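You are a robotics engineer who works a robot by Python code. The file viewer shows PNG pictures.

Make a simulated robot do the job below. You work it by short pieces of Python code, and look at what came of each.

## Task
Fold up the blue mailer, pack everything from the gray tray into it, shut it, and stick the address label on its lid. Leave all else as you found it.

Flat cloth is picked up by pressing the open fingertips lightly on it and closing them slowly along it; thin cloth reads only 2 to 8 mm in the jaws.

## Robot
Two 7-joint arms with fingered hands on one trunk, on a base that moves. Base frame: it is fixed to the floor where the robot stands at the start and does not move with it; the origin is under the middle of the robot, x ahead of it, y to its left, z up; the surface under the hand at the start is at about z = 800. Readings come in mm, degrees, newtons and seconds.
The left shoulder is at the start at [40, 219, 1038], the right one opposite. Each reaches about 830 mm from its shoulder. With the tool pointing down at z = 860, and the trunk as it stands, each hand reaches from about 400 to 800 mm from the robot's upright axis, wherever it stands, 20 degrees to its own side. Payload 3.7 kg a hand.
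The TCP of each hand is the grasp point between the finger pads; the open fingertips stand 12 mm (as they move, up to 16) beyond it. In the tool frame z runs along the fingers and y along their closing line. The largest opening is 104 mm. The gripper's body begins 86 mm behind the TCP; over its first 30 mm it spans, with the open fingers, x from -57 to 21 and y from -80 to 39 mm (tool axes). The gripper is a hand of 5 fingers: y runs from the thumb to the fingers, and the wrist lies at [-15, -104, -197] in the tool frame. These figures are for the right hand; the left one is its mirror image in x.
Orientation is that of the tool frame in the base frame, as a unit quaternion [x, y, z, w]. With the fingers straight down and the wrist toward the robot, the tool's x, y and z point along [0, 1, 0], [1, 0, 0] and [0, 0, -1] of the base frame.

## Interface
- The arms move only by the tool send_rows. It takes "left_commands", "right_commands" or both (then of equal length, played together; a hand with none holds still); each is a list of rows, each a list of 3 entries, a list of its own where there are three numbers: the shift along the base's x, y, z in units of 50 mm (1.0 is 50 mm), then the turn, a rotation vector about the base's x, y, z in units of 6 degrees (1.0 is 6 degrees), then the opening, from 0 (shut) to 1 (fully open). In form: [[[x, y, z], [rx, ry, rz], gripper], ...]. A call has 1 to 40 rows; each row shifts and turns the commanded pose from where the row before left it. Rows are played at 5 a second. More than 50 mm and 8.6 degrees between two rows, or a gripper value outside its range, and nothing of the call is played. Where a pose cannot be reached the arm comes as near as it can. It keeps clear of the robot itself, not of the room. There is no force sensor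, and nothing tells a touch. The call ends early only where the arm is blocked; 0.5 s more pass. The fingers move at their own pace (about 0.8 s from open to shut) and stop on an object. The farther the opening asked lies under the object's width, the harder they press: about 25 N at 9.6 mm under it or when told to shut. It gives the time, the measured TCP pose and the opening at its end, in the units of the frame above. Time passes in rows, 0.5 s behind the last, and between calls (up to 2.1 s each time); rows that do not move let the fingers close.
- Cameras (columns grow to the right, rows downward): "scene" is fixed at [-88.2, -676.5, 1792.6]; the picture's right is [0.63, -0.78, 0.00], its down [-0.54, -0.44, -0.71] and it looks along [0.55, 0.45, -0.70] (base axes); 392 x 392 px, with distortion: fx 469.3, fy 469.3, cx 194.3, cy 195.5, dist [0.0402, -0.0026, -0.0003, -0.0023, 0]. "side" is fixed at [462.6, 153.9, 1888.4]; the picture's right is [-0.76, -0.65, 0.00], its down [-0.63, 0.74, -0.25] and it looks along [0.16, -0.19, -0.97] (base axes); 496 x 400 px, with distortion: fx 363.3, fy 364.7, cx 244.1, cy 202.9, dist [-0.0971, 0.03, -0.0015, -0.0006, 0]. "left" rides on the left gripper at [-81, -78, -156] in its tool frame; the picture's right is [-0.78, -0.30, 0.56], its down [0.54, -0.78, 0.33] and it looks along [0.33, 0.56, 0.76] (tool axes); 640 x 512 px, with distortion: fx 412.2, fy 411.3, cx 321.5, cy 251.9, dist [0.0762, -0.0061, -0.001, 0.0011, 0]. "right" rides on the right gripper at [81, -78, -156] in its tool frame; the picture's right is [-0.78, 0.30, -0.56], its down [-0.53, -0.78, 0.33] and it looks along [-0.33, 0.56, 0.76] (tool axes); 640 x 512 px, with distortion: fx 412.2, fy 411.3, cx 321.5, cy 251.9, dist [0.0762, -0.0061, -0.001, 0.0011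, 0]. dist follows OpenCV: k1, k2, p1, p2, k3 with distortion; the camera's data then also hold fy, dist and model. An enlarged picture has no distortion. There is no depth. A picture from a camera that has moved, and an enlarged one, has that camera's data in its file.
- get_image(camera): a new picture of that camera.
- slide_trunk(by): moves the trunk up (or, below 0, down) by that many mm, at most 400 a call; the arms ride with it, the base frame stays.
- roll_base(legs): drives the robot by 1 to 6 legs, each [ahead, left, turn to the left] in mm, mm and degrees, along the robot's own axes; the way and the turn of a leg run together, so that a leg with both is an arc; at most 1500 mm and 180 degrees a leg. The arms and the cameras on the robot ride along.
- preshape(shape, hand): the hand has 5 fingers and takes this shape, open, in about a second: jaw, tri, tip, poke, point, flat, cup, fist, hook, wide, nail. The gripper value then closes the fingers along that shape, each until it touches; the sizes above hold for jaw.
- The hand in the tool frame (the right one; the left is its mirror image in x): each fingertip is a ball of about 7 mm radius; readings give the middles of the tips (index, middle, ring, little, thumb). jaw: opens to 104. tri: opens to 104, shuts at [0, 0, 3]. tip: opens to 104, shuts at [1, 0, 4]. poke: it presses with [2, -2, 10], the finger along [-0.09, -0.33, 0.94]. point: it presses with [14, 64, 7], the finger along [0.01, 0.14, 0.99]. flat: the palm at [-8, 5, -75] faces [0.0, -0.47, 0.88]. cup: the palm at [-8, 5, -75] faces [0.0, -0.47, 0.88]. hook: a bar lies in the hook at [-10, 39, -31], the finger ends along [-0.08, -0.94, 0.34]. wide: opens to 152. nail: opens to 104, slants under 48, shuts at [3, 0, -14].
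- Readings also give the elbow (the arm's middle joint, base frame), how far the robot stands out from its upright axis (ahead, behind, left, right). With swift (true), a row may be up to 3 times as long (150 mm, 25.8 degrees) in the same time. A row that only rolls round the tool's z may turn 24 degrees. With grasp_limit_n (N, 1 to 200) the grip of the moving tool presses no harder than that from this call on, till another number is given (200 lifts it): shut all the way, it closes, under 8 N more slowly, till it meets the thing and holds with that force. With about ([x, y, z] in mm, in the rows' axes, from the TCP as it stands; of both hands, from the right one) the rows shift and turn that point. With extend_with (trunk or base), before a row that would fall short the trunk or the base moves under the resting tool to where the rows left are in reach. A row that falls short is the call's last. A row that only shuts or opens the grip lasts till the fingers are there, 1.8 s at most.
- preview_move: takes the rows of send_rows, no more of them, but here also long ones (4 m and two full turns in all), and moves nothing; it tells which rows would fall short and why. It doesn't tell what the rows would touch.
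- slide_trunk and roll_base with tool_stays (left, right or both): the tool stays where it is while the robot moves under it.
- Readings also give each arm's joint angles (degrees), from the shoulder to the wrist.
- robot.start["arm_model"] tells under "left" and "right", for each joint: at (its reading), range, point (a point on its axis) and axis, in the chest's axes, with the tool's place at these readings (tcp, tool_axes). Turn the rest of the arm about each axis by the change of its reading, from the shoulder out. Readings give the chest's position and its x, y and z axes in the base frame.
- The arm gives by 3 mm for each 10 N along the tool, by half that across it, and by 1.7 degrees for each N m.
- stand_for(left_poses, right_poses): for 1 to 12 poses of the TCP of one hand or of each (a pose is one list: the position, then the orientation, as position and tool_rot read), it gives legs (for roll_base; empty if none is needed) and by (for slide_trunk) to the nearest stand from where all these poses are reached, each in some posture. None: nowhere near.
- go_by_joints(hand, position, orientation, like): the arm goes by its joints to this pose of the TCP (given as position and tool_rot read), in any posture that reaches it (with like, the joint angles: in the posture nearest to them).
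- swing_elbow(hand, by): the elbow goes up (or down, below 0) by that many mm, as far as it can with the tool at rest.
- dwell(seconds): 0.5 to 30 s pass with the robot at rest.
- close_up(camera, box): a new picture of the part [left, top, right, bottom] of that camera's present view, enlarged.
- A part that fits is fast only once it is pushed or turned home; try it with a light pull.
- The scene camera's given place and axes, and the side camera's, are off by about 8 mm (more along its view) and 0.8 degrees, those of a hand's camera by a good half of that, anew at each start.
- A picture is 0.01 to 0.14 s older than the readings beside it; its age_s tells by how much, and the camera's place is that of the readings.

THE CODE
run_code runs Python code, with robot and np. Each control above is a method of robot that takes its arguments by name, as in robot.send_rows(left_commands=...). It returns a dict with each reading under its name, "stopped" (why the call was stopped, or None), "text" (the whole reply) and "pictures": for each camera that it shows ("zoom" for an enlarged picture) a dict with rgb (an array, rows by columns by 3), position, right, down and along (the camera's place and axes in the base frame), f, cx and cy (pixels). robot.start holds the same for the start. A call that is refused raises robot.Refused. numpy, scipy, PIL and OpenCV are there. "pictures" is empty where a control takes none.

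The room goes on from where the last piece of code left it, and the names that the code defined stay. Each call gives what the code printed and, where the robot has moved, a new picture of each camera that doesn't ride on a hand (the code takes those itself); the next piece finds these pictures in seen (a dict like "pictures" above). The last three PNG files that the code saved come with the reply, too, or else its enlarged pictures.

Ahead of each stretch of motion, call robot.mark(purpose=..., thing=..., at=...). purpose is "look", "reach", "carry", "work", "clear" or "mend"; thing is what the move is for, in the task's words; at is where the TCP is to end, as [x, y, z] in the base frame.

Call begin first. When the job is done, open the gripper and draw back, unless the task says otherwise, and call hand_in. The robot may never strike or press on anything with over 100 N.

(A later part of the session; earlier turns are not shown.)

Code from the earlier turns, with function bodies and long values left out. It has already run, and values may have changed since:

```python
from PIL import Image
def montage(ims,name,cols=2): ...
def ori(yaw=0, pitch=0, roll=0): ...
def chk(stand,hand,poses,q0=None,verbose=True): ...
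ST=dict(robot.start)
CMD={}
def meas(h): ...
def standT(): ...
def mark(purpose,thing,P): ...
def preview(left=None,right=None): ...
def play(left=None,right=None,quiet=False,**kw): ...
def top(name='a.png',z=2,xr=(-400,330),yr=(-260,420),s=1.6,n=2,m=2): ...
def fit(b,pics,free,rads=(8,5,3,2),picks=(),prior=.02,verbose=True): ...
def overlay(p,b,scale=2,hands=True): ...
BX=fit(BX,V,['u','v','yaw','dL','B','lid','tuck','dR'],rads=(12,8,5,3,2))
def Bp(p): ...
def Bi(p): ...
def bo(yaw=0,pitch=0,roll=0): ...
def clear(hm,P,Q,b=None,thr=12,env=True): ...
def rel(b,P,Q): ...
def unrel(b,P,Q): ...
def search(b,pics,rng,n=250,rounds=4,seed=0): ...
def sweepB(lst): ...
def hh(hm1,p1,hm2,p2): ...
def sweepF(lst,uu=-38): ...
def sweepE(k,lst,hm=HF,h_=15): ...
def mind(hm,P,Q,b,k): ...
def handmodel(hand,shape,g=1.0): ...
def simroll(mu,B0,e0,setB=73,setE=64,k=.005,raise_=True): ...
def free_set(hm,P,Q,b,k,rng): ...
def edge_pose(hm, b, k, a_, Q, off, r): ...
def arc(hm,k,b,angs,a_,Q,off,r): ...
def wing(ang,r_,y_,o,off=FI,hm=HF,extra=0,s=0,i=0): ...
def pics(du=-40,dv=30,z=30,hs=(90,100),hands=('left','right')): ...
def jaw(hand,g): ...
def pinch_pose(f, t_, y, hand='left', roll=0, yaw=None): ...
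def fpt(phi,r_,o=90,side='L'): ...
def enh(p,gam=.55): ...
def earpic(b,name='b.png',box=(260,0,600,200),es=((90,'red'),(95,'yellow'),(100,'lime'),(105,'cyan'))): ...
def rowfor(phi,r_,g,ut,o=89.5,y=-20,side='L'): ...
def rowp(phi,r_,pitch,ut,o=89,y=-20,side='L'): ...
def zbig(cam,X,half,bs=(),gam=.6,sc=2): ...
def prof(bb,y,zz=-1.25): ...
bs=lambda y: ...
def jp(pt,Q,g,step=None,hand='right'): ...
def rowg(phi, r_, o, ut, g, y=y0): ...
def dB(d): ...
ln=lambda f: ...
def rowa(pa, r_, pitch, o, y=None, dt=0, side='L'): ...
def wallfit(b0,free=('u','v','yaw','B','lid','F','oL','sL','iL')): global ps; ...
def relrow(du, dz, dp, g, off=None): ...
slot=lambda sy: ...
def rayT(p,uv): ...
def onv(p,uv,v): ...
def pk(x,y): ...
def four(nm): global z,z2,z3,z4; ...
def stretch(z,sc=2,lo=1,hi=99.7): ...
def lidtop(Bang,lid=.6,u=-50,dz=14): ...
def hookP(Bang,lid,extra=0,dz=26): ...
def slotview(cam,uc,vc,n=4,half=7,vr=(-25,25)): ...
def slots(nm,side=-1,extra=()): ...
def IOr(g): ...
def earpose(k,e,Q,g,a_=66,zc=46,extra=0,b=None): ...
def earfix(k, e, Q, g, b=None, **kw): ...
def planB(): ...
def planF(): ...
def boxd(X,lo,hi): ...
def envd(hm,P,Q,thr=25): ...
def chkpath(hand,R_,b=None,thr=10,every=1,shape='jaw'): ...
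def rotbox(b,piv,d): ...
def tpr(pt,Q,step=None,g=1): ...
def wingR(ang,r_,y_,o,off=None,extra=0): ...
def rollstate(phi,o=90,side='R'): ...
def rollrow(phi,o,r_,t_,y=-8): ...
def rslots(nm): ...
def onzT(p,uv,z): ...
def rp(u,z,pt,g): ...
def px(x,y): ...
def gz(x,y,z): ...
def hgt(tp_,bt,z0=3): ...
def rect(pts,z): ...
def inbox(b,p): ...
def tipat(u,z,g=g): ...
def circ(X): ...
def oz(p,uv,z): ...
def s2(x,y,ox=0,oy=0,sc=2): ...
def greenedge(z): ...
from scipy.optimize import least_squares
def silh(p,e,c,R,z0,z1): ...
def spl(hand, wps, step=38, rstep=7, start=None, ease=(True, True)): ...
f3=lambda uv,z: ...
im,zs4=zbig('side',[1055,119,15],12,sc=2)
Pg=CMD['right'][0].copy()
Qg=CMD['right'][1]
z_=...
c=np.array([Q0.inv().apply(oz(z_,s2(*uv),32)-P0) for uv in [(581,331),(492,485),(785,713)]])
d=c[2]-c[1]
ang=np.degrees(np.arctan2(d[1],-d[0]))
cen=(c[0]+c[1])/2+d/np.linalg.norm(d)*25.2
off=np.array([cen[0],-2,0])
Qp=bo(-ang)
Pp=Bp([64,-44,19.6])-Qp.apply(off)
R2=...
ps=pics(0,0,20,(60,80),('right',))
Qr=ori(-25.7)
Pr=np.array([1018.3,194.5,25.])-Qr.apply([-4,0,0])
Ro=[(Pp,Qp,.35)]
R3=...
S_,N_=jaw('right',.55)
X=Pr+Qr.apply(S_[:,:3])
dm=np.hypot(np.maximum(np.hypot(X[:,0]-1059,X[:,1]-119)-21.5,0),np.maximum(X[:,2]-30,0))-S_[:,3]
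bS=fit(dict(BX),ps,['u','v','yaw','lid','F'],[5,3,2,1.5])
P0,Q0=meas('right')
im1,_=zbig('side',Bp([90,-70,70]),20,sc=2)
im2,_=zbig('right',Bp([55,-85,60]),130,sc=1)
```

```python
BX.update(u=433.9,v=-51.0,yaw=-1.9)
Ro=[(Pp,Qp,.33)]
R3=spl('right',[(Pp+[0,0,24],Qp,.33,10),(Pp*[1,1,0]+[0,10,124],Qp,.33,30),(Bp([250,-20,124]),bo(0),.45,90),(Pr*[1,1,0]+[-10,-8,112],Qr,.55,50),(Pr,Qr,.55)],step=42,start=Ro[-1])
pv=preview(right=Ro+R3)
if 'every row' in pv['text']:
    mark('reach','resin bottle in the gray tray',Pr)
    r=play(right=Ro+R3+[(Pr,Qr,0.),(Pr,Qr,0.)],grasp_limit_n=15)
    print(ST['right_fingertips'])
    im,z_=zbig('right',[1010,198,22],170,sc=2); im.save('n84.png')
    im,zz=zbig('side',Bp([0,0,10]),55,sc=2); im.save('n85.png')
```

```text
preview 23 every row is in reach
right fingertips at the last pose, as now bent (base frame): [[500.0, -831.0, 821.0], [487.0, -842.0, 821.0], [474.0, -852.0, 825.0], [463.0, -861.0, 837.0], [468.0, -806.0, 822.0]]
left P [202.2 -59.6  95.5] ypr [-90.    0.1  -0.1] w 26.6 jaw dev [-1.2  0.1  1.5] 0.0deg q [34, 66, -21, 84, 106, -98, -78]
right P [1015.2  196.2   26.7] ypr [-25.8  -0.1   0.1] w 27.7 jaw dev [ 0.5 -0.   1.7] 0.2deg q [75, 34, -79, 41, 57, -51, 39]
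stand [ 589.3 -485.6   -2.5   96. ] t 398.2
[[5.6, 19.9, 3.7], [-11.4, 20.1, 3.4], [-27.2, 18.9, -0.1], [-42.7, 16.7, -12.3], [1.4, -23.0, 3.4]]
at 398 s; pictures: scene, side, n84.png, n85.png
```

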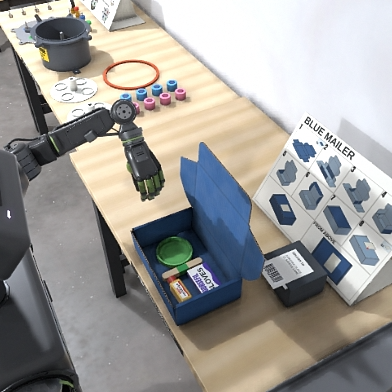

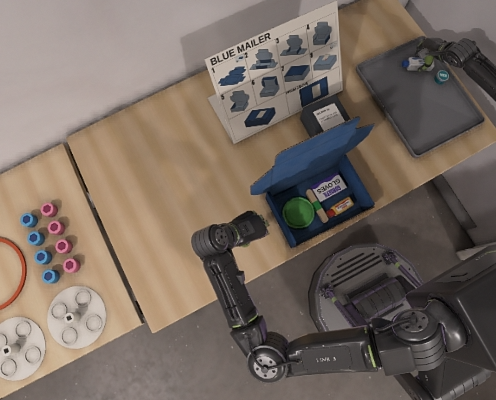

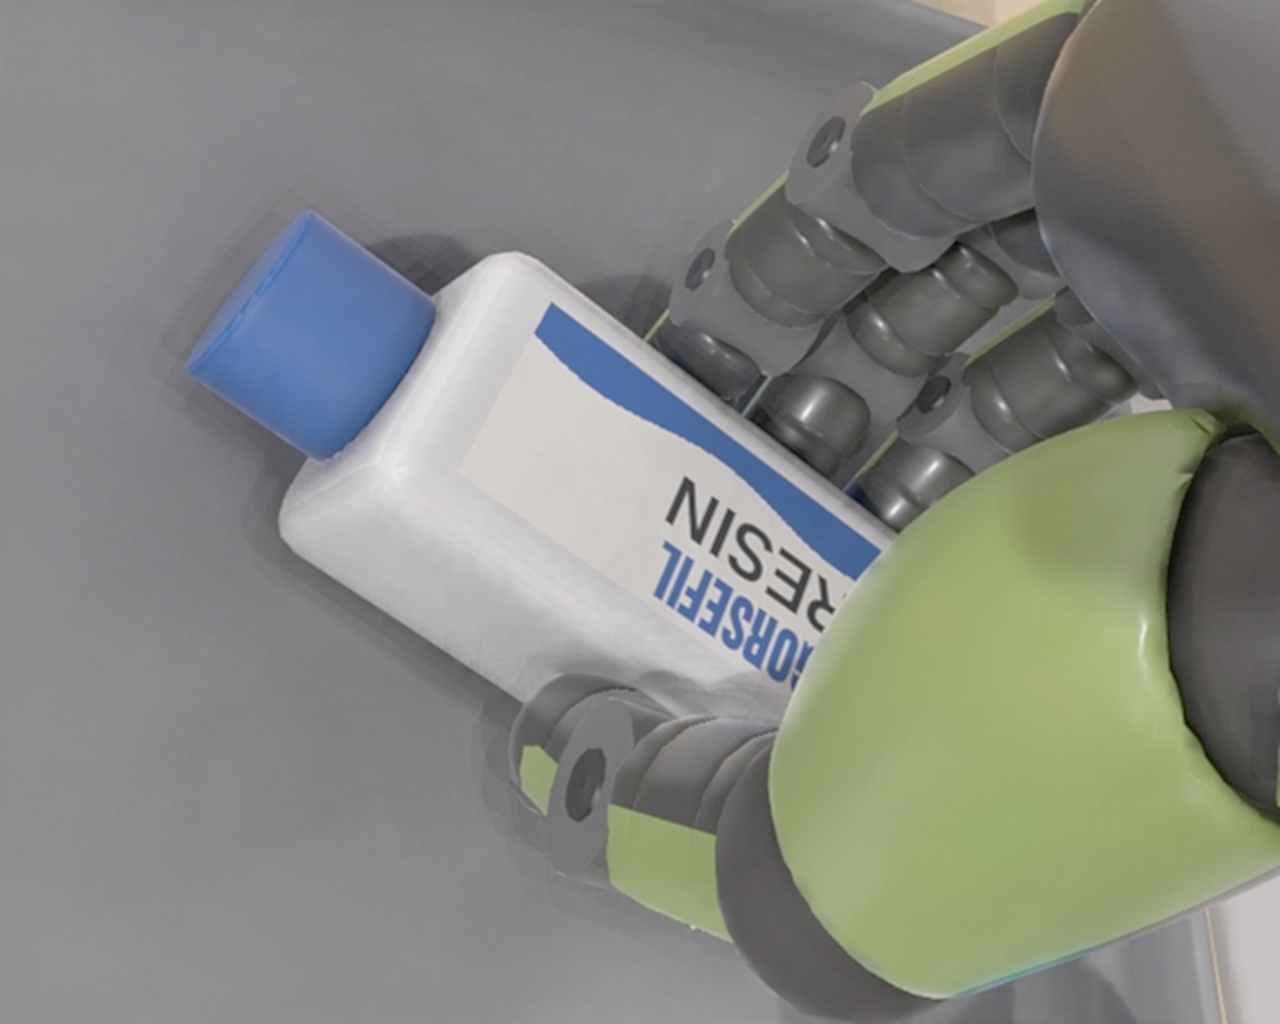

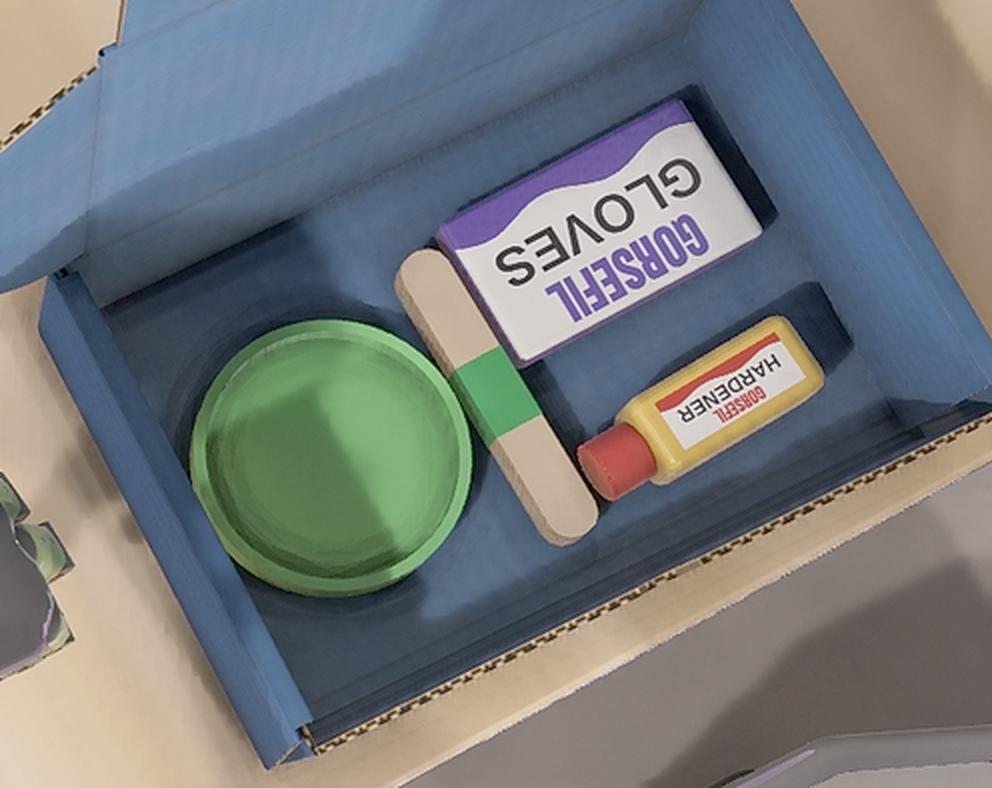

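```python
ps=pics(0,0,50,(75,90),('left',))
bS=fit(dict(BX),ps,['u','v','yaw','lid','F','dL','dR','tuck'],[8,5,3,2,1.5]); BX.update(bS)
G=np.array([Bi(oz(zz,s2(*uv),15)).round(1) for uv in [(440,225),(680,98),(765,232),(525,363)]]); print('gloves',G.tolist(),G.mean(0))
print('hard',[Bi(oz(zz,s2(*uv),30)).round(1) for uv in [(655,402),(776,331),(807,378),(686,449)]])
print('sticks',[Bi(oz(zz,s2(*uv),17)).round(1) for uv in [(418,250),(581,535)]])
e=greenedge(zz); e=e[(e[:,0]<225)]
o=least_squares(lambda x:silh(zz,e,x[:2],48.4,2.5,14.8),Bp([-64,0,0])[:2],diff_step=1e-3,loss='cauchy'); MOULD=Bi(np.r_[o.x,0]); print('mould',MOULD.round(1))
P0,Q0=meas('right'); c=np.array([Q0.inv().apply(oz(z_,s2(*uv),37)-P0) for uv in [(552,302),(458,472),(882,550)]]); print(c.round(1))
d=c[2]-c[0]; ang=np.degrees(np.arctan2(d[1],-d[0])); print(ang,'cap end',Q0.inv().apply(oz(z_,s2(250,290),21)-P0), 'label len',np.linalg.norm(f3((862,258),37)-f3((1267,242),37)))
montage([overlay(ps[0],BX,2),overlay(ps[1],BX,2)],'n86.png',2)
```

```text
{'u': 434.6, 'v': -53.8, 'yaw': -2.6, 'lid': -0.8, 'F': 87.3, 'dL': 9.6, 'dR': 1.4, 'tuck': -0.1} med res 0.30
gloves [[8.9, 56.7, 15.0], [108.2, 60.5, 15.0], [110.4, 4.0, 15.0], [11.4, -0.4, 15.0]] [59.725 30.2   15.   ]
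hard [array([ 40.2, -34.1,  30. ]), array([ 90.1, -30.6,  30. ]), array([ 91.2, -49.7,  30. ]), array([ 41.5, -53.2,  30. ])]
sticks [array([-3. , 51.7, 17. ]), array([ -1.5, -62.5,  17. ])]
mould [-64.    0.7   0. ]
[[ 32.7  12.9 -10.2]
 [ 34.4  -9.8 -10.2]
 [-17.6   9.4 -10.4]]
-4.059701363554054 cap end [59.1912934   2.96203177  5.85011059] label len 72.04929012064697
at 398 s; pictures: n86.png
```

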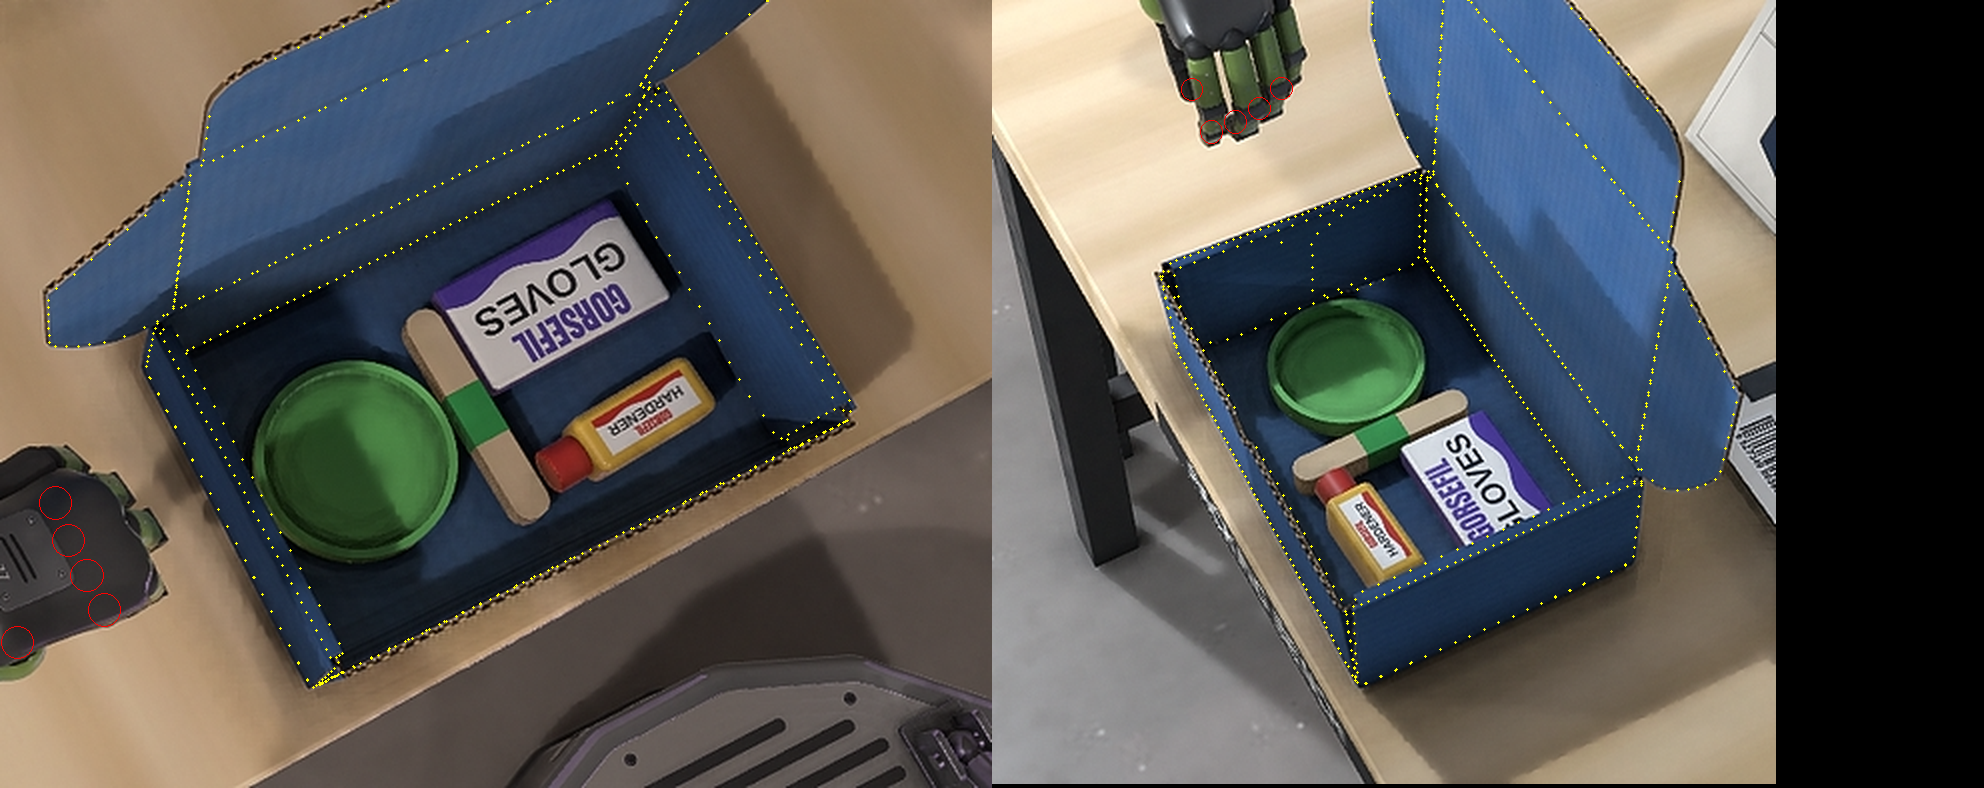

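```python
Pg=CMD['right'][0].copy(); Qg=CMD['right'][1]
off=np.array([-2.5,-1.5,0]); Qp=bo(4); Pp=Bp([61,19.5,35.8])-Qp.apply(off)
R2=spl('right',[(Pg*[1,1,0]+[-10,-8,112],Qg,0,55),(Bp([245,-20,130]),bo(0),0,80),(Pp*[1,1,0]+[0,-8,130],Qp,0,30),(Pp,Qp,0)],step=40)
chkpath('right',[(p,q,.3) for p,q,g in R2[-12:]],thr=14); print(clear(jaw('right',.42),Pp,Qp,BX,thr=12,env=False))
pv=preview(right=R2)
if 'every row' in pv['text']:
    mark('carry','resin bottle',Pp)
    r=play(right=R2)
    ps=pics(0,0,20,(60,80),('right',))
    montage([Image.fromarray(enh(p,.6)['rgb']) for p in ps],'n87.png',3)
```

```text
[303.  33. 127.] [-7.  0.  0.] 0.3 [] []
[272.  10. 128.] [-4.  0.  0.] 0.3 [] []
[236.  -4. 129.] [-2.  0.  0.] 0.3 [] []
[198.  -9. 130.] [-2.  0.  0.] 0.3 [] []
[160.  -5. 130.] [-1.  0.  0.] 0.3 [] []
[123.   2. 130.] [0. 0. 0.] 0.3 [] []
[ 85.   8. 130.] [1. 0. 0.] 0.3 [] []
[ 59.  15. 107.] [1. 0. 0.] 0.3 [] []
[59. 17. 77.] [1. 0. 0.] 0.3 ['middle/lid+ 12'] []
[58. 19. 57.] [1. 0. 0.] 0.3 ['middle/B+ 13', 'middle/lid+ 9'] []
[58. 20. 44.] [1. 0. 0.] 0.3 ['middle/B+ 7', 'middle/lid+ 7'] []
[58. 21. 36.] [1. 0. 0.] 0.3 ['middle/B+ 6', 'ring/B+ 13', 'middle/lid+ 8'] []
['middle/B+ 4', 'ring/B+ 11', 'middle/lid+ 6']
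preview 23 every row is in reach
right fingertips at the last pose, as now bent (base frame): [[478.0, -255.0, 832.0], [472.0, -271.0, 832.0], [465.0, -285.0, 836.0], [458.0, -299.0, 848.0], [436.0, -245.0, 833.0]]
left P [202.  -60.2  95.7] ypr [-90.    0.1  -0.1] w 26.6 jaw dev [-1.4 -0.5  1.7] 0.0deg q [35, 66, -21, 84, 106, -98, -78]
right P [493.  -36.2  42.4] ypr [1.4 0.2 0.3] w 26.9 jaw dev [-0.9 -0.5  6.6] 0.3deg q [77, 0, -94, 94, 39, -88, 94]
stand [ 589.3 -485.6   -2.5   93.3] t 403.3
at 403 s; pictures: scene, side, n87.png
```

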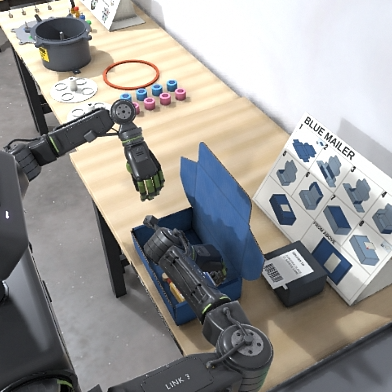

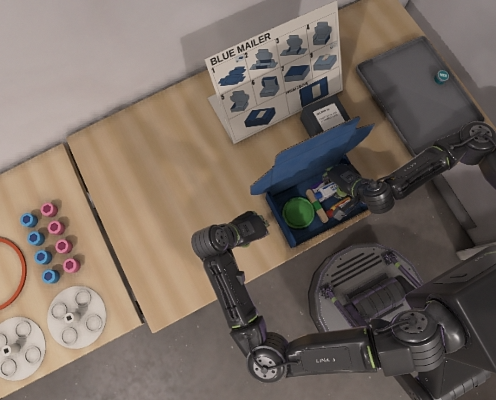

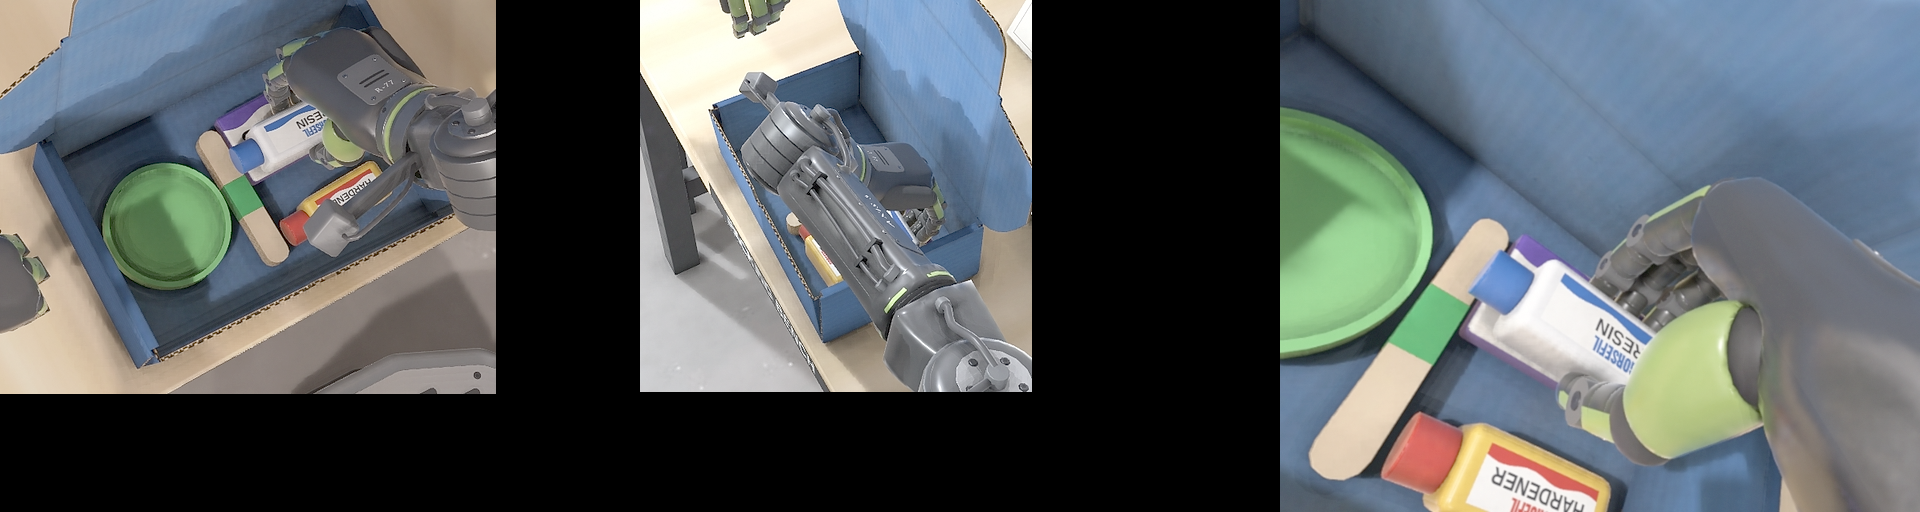

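```python
bS=fit(dict(BX),ps,['u','v','yaw','lid','F'],[8,5,3,2,1.5])
P0,Q0=meas('right'); print(Bi(P0),clear(jaw('right',.3),P0,Q0,bS,thr=14,env=False)); print(ST['right_fingertips'])
im1,_=zbig('side',Bp([60,40,50]),28,sc=2); im2,z_=zbig('right',Bp([45,20,35]),150,sc=1); im3,_=zbig('scene',Bp([70,55,50]),30,sc=2); montage([im1,im2,im3],'n88.png',2)
```

```text
{'u': 433.9, 'v': -53.8, 'yaw': -2.6, 'lid': -0.9, 'F': 87.2} med res 0.26
[57.50693861 20.26369227 42.4       ] ['middle/B+ 7', 'middle/lid+ 7']
[[5.6, 19.9, 3.7], [-11.4, 20.1, 3.4], [-27.2, 18.9, -0.1], [-41.9, 18.2, -12.4], [-0.3, -23.8, 3.3]]
at 403 s; pictures: n88.png
```

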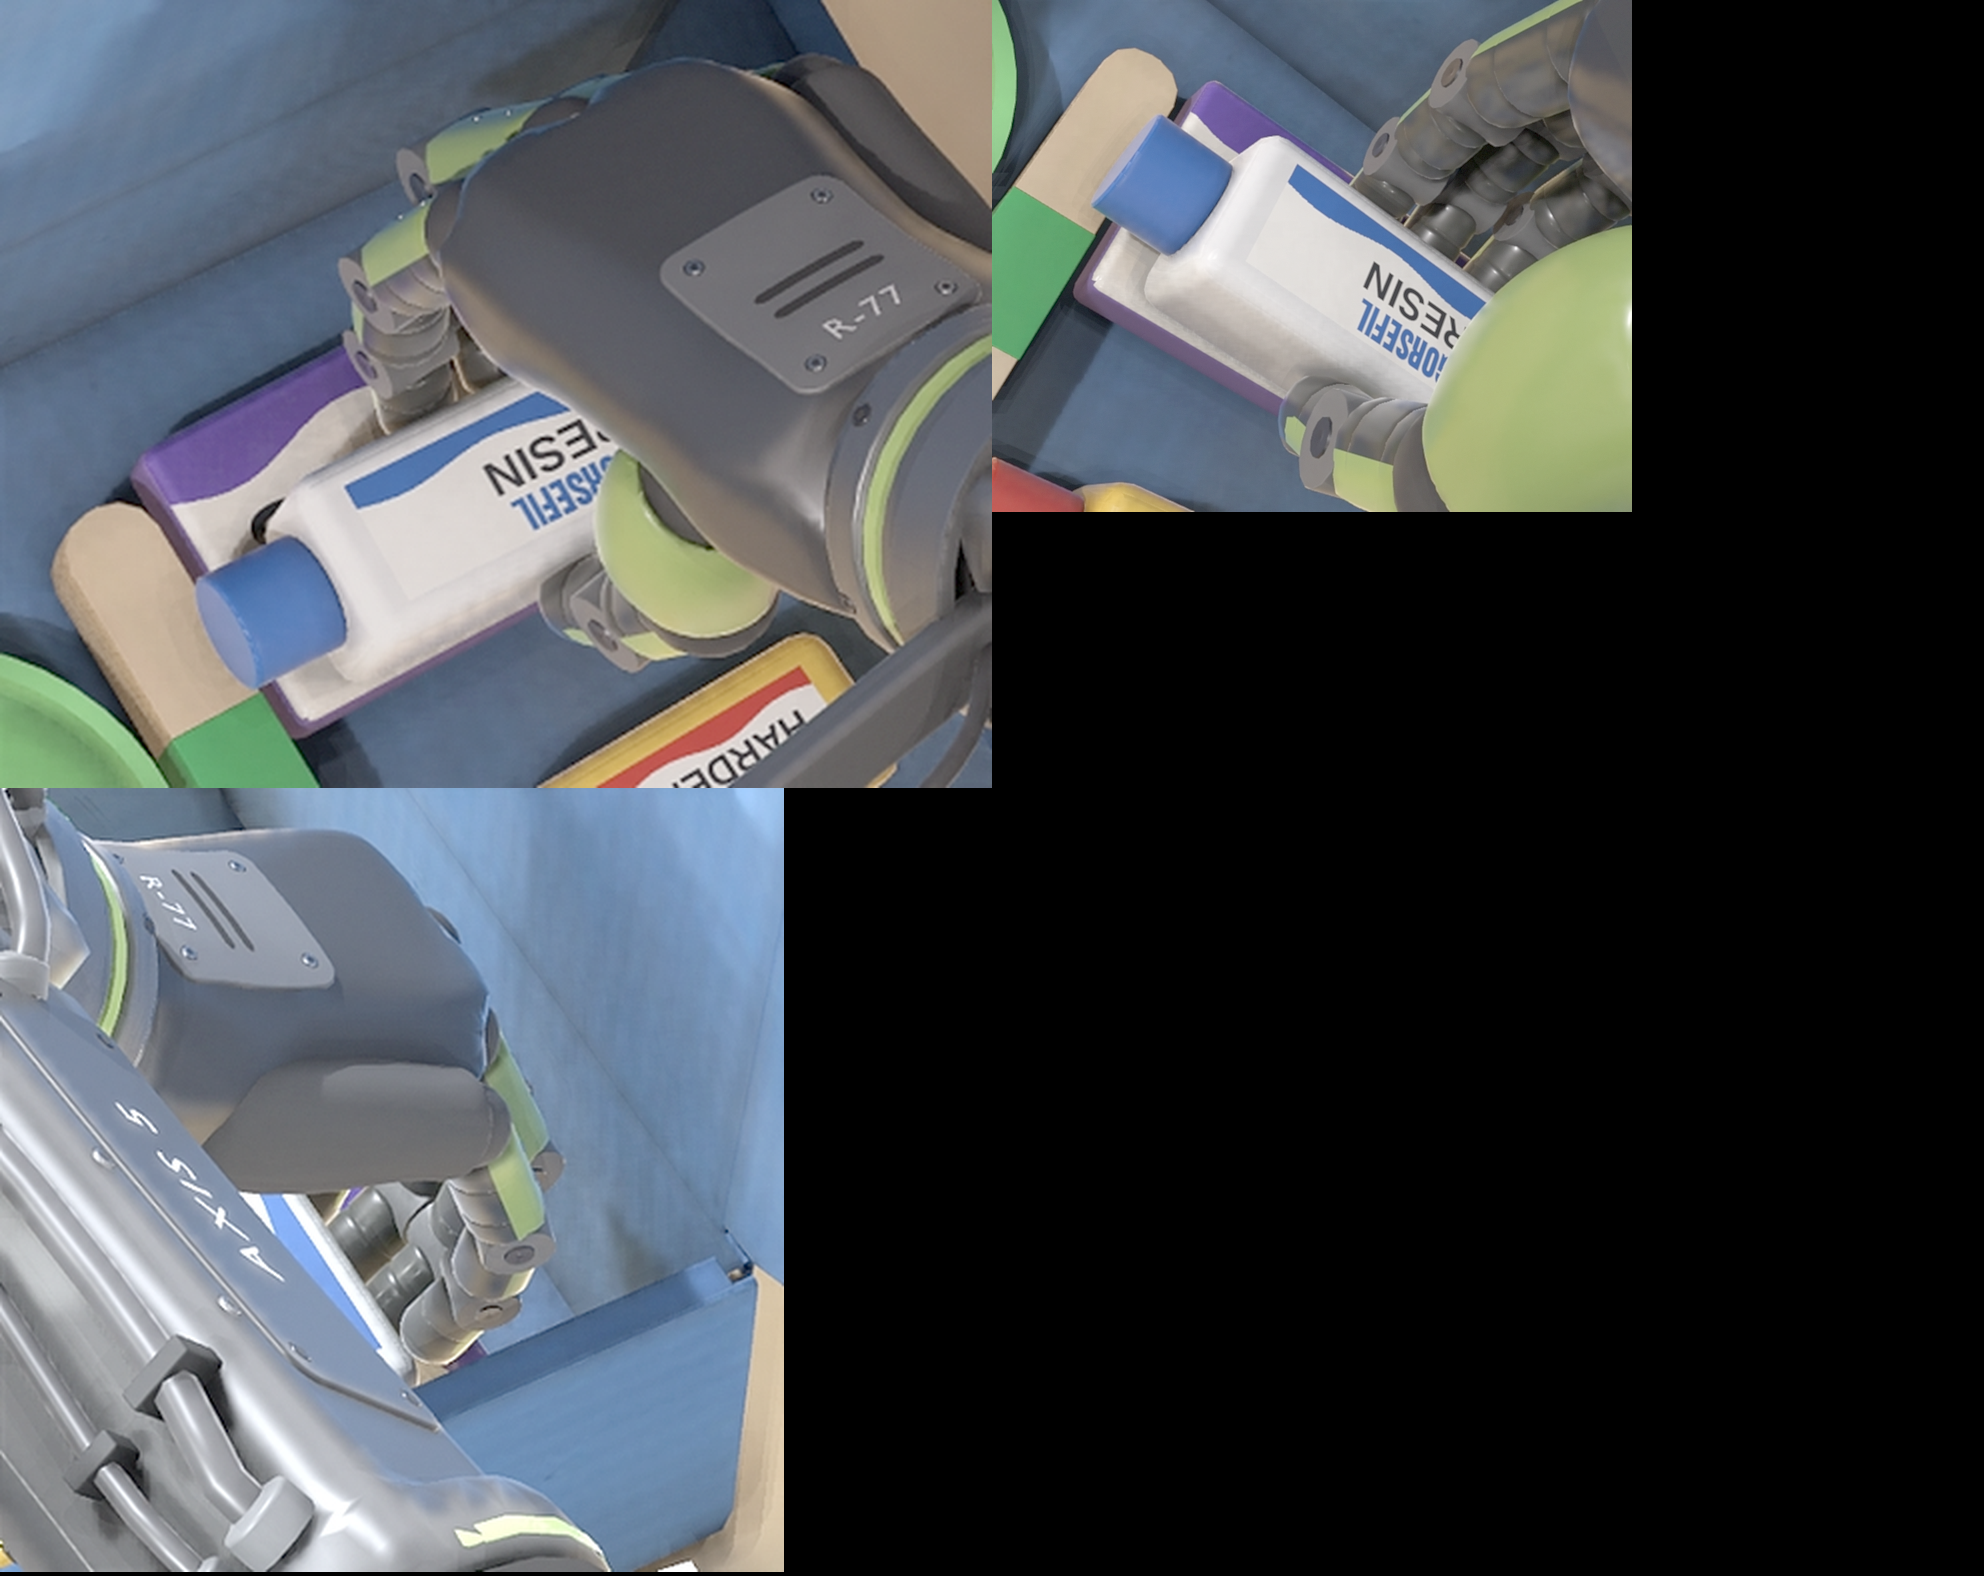

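```python
BX.update(bS)
pts=np.array([s2(*uv) for uv in [(535,104),(733,285),(680,160),(690,385),(400,155),(260,375),(450,544),(330,497),(280,440),(545,515),(300,280)]])
o=least_squares(lambda x:silh(zs4,np.repeat(pts,8,0),x[:2],x[2],4.5,x[3]),[1059,119,21,28],diff_step=1e-3); print(o.x.round(1),o.fun.round(1))
MI=o.x.copy()
Qj=ori(30); Pj=np.array([MI[0]-1,MI[1]-1,24.])-Qj.apply([-3,0,0])
S_,N_=jaw('right',.62); X=Pj+Qj.apply(S_[:,:3]); lo=X[:,2]-S_[:,3]<32; print('max u low',(X[lo,0]+S_[lo,3]).max())
Pu=Pp+[0,0,4.5]
Ro=[(Pu,Qp,0.),(Pu,Qp,.42)]
R3=spl('right',[(Pp*[1,1,0]+[0,-8,126],Qp,.42,30),(Bp([250,-15,124]),bo(10),.5,90),(Pj*[1,1,0]+[-10,-4,105],Qj,.62,50),(Pj,Qj,.62)],step=42,start=Ro[-1])
chkpath('right',(Ro+R3)[:9],thr=14); pv=preview(right=Ro+R3)
chk(standT(),'right',[('place',(Bp(MOULD+[0,0,24]),bo(y_))) for y_ in (30,40,50,60)],q0=np.array([64,-15,-93,70,33,-64,61.]))
```

```text
[1058.4  118.2   20.3   29.4] [ 0.6  0.8 -1.  -2.  -2.  -0.1 -1.1  0.1  0.   2.5  2.1]
max u low 1083.4317349306573
[59. 21. 40.] [1. 0. 0.] 0.0 ['middle/B+ 11', 'middle/lid+ 12', 'little/sR+ 14', 'little/iR- 14'] []
[59. 21. 40.] [1. 0. 0.] 0.42 ['middle/B+ 5', 'ring/B+ 11', 'middle/lid+ 5', 'ring/lid+ 11'] []
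[59. 19. 56.] [1. 0. 0.] 0.42 ['middle/B+ 11', 'middle/lid+ 7', 'ring/lid+ 14'] []
[59. 17. 81.] [1. 0. 0.] 0.42 ['middle/lid+ 10'] []
[ 66.  13. 118.] [1. 0. 0.] 0.42 [] []
[105.   6. 126.] [3. 0. 0.] 0.44 [] []
[146.   0. 125.] [4. 0. 0.] 0.46 [] []
[187.  -4. 125.] [5. 0. 0.] 0.47 [] []
[229.  -3. 124.] [6. 0. 0.] 0.49 [] []
preview 23 every row is in reach
right fingertips at the last pose, as now bent (base frame): [[413.0, -822.0, 820.0], [416.0, -839.0, 820.0], [417.0, -855.0, 824.0], [419.0, -870.0, 837.0], [371.0, -835.0, 821.0]]
right place err 0.0 margin 9 [ 69. -14. -89.  76.  36. -73.  65.] elbow [ 320. -120. -107.] wrist [ 340.  173. -110.]
right place err 0.0 margin 11 [ 69. -12. -88.  77.  39. -68.  54.] elbow [ 324. -133. -110.] wrist [ 352.  159. -110.]
right place err 0.0 margin 13 [ 68. -10. -87.  76.  44. -62.  41.] elbow [ 326. -142. -111.] wrist [ 367.  148. -110.]
right place err 0.0 margin 14 [ 69.  -9. -86.  75.  52. -58.  27.] elbow [ 328. -148. -110.] wrist [ 384.  140. -110.]
at 403 s; pictures: scene, side
```

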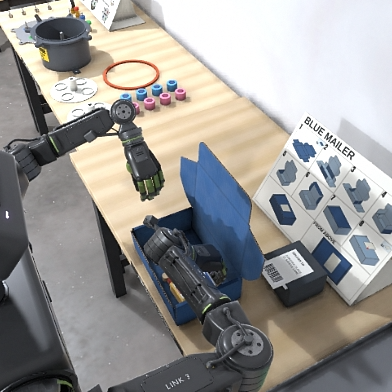

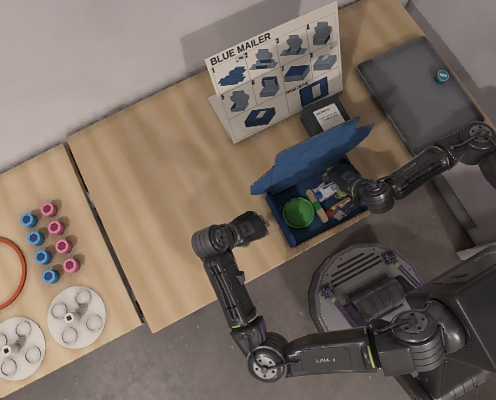

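```python
Pj=np.array([MI[0]-1,MI[1]-1,22.5])-Qj.apply([-2,0,0])
R3=spl('right',[(Pp*[1,1,0]+[0,-8,126],Qp,.42,30),(Bp([250,-15,124]),bo(10),.5,90),(Pj*[1,1,0]+[-10,-4,105],Qj,.62,50),(Pj,Qj,.62)],step=42,start=Ro[-1])
mark('reach','mica jar in the gray tray',Pj)
r=play(right=Ro+R3+[(Pj,Qj,0.2),(Pj,Qj,0.2)],grasp_limit_n=10)
print(ST['right_fingertips'])
im,z_=zbig('right',[1058,118,22],130,sc=1); im2,zz=zbig('side',Bp([0,0,10]),55,sc=2); montage([im2,im],'n89.png',2)
```

```text
left P [202.3 -60.1  93.8] ypr [-90.    0.1  -0.1] w 26.6 jaw dev [-1.1 -0.4 -0.2] 0.0deg q [35, 66, -21, 84, 106, -98, -78]
right P [1054.2  117.9   22.9] ypr [29.5 -0.1  0.1] w 31.9 jaw dev [-1.4  1.8  0.4] 0.5deg q [72, 48, -75, 41, 110, -55, -51]
stand [ 589.3 -485.6   -2.5   92.4] t 410.2
[[6.3, 21.7, 4.1], [-10.8, 23.1, 3.7], [-28.1, 16.4, -0.3], [-42.9, 19.1, -12.3], [0.1, -25.1, 2.5]]
at 410 s; pictures: scene, side, n89.png
```

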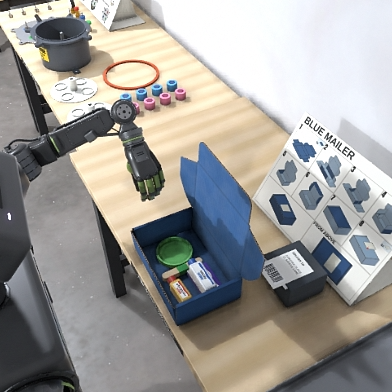

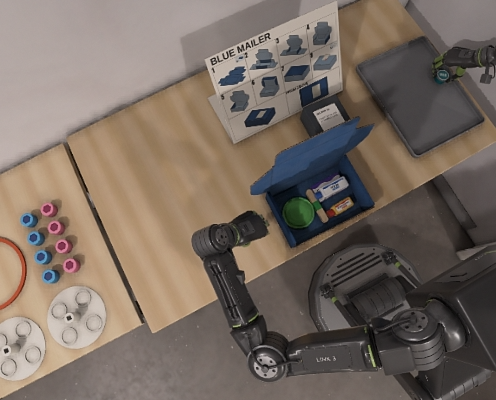

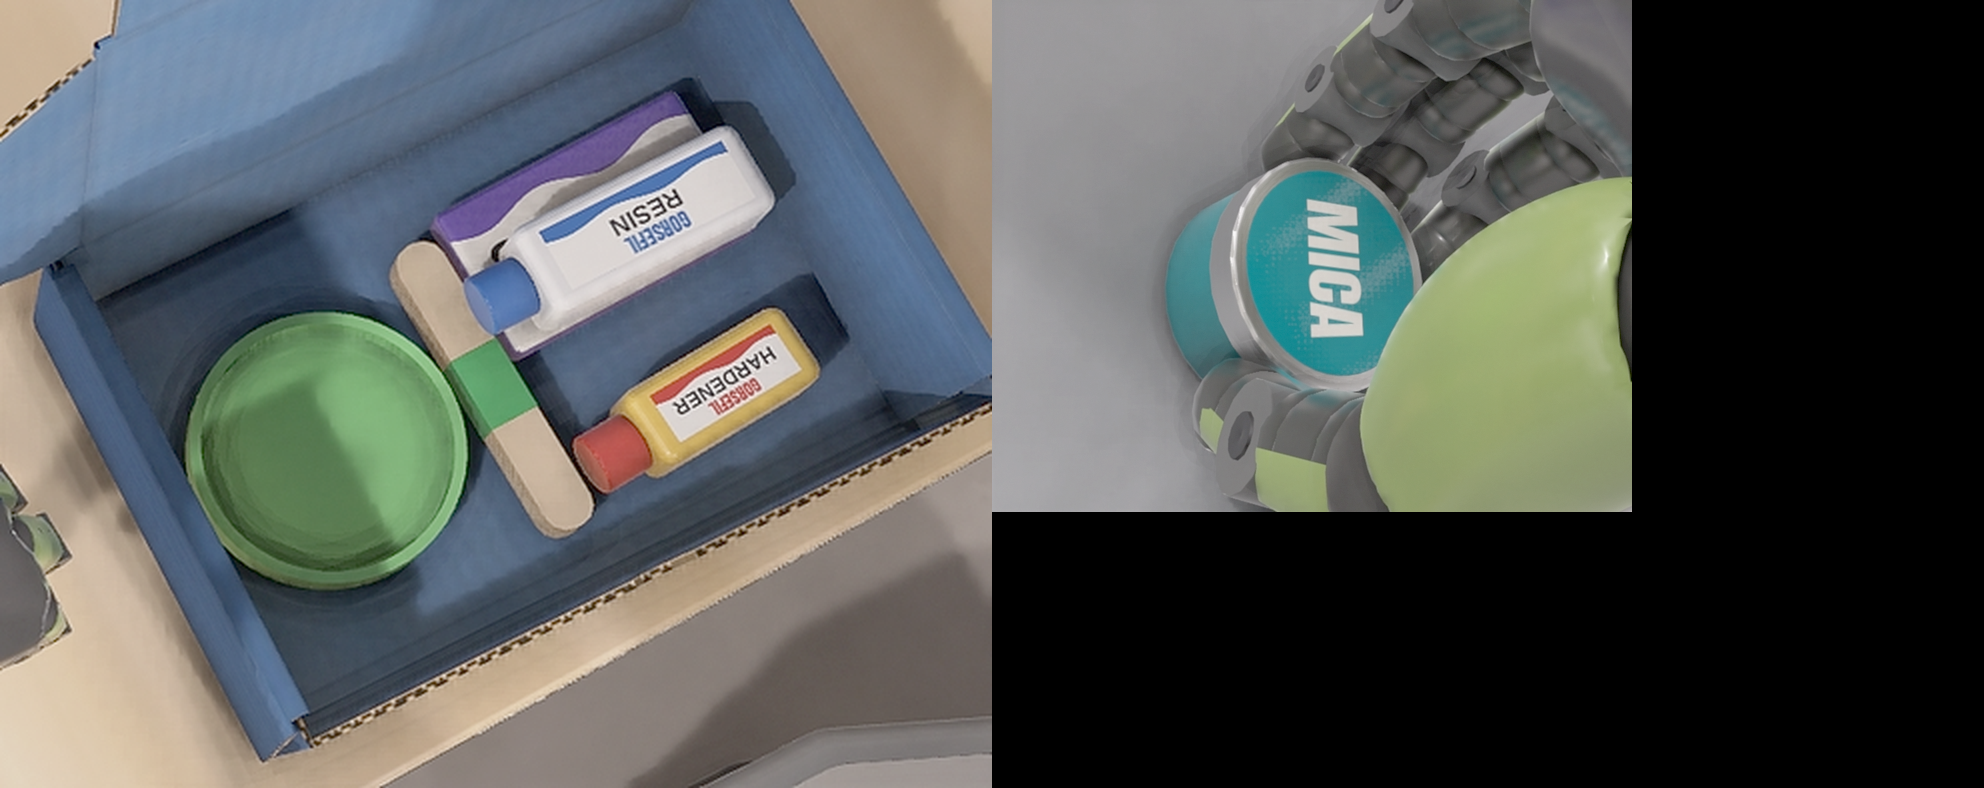

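```python
Pg=CMD['right'][0].copy(); Qg=CMD['right'][1]
off=np.array([-3,-2,0]); Qp=bo(42); Pp=Bp(MOULD+[0,-2,23.5])-Qp.apply(off)
R2=spl('right',[(Pg*[1,1,0]+[-10,-4,110],Qg,.2,55),(Bp([235,-10,124]),bo(38),.2,80),(Pp*[1,1,0]+[0,0,124],Qp,.2,30),(Pp,Qp,.2)],step=42)
chkpath('right',[(p,q,.35) for p,q,g in R2[-12:]],thr=14); print(clear(jaw('right',.55),Pp,Qp,BX,thr=16,env=False))
pv=preview(right=R2)
if 'every row' in pv['text']:
    mark('carry','mica jar',Pp)
    r=play(right=R2)
    ps=pics(0,0,20,(60,80),('right',))
    montage([Image.fromarray(enh(p,.6)['rgb']) for p in ps],'n90.png',3)
    top('n91.png',z=5,xr=(760,1150),yr=(-130,340),s=2,n=2,m=2)
```

```text
[200.  -6. 124.] [36.  0.  0.] 0.35 [] []
[160.  -8. 124.] [36.  0.  0.] 0.35 [] []
[119.  -7. 124.] [37.  0.  0.] 0.35 [] []
[ 79.  -6. 124.] [37.  0.  0.] 0.35 [] []
[ 38.  -5. 124.] [38.  0.  0.] 0.35 [] []
[ -2.  -4. 124.] [38.  0.  0.] 0.35 [] []
[-43.  -2. 124.] [39.  0.  0.] 0.35 [] []
[-67.  -2.  97.] [39.  0.  0.] 0.35 [] []
[-68.  -2.  65.] [39.  0.  0.] 0.35 [] []
[-68.  -2.  45.] [39.  0.  0.] 0.35 [] []
[-68.  -2.  32.] [39.  0.  0.] 0.35 [] []
[-68.  -2.  23.] [39.  0.  0.] 0.35 ['index/floor+ 10', 'middle/floor+ 10', 'ring/floor+ 14', 'thumb/floor+ 9', 'index/table 12', 'middle/table 12', 'thumb/table 12'] []
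['index/floor+ 10', 'middle/floor+ 10', 'ring/floor+ 14', 'thumb/floor+ 9', 'index/eBL+ 13', 'index/sL+ 15', 'index/iL- 12']
preview 25 every row is in reach
right fingertips at the last pose, as now bent (base frame): [[506.0, -116.0, 820.0], [513.0, -132.0, 820.0], [512.0, -150.0, 824.0], [519.0, -163.0, 836.0], [464.0, -136.0, 821.0]]
left P [201.  -59.3  93.9] ypr [-90.    0.1  -0.1] w 26.6 jaw dev [-2.4  0.4 -0.1] 0.0deg q [35, 66, -21, 84, 106, -98, -78]
right P [366.9 -51.9  25.2] ypr [39.3 -0.   0.3] w 31.1 jaw dev [0.6 0.6 1.7] 0.3deg q [74, -12, -93, 76, 45, -63, 56]
stand [ 589.3 -485.6   -2.5   94.2] t 415.6
at 416 s; pictures: scene, side, n90.png, n91.png
```

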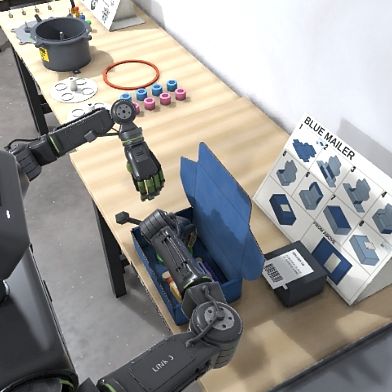

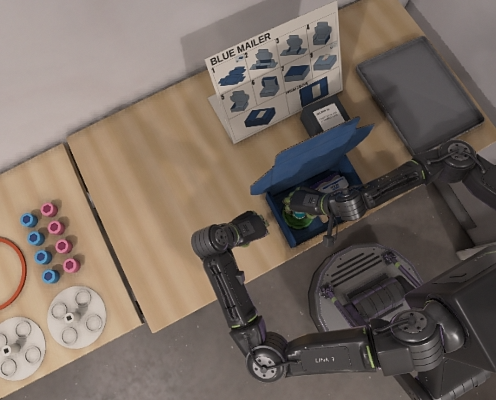

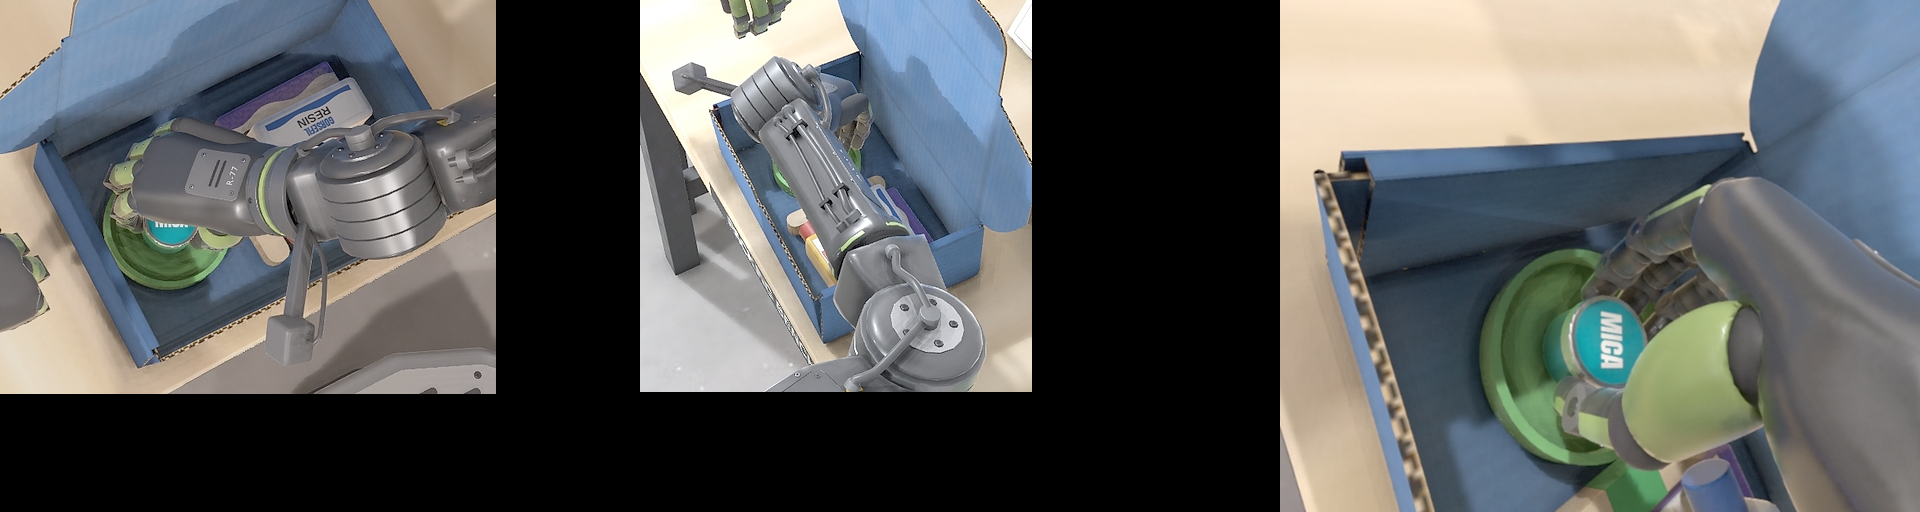

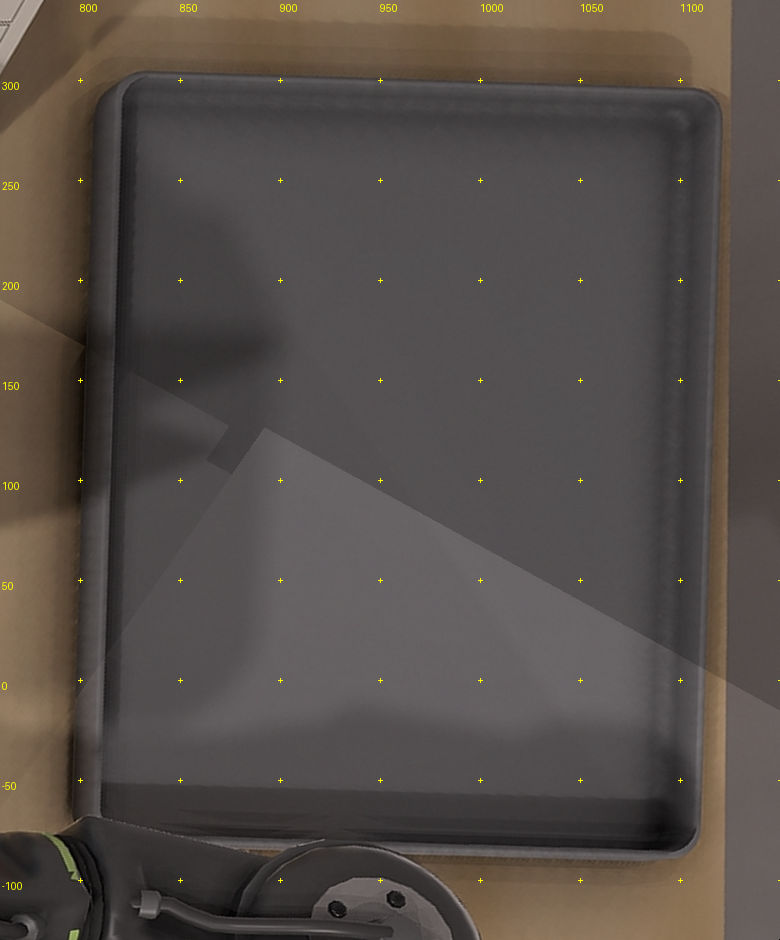

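```python
im1,_=zbig('side',[520,330,90],75,sc=3,gam=.8); im1.save('n92.png')
im2,_=zbig('scene',[520,320,120],75,sc=3,gam=1.); im2.save('n93.png')
print(ST['right_fingertips'])
```

```text
[[7.3, 21.5, 4.7], [-11.0, 21.0, 2.9], [-27.2, 16.1, 0.1], [-42.8, 18.4, -11.6], [1.1, -25.5, 2.9]]
at 416 s; pictures: n92.png, n93.png
```

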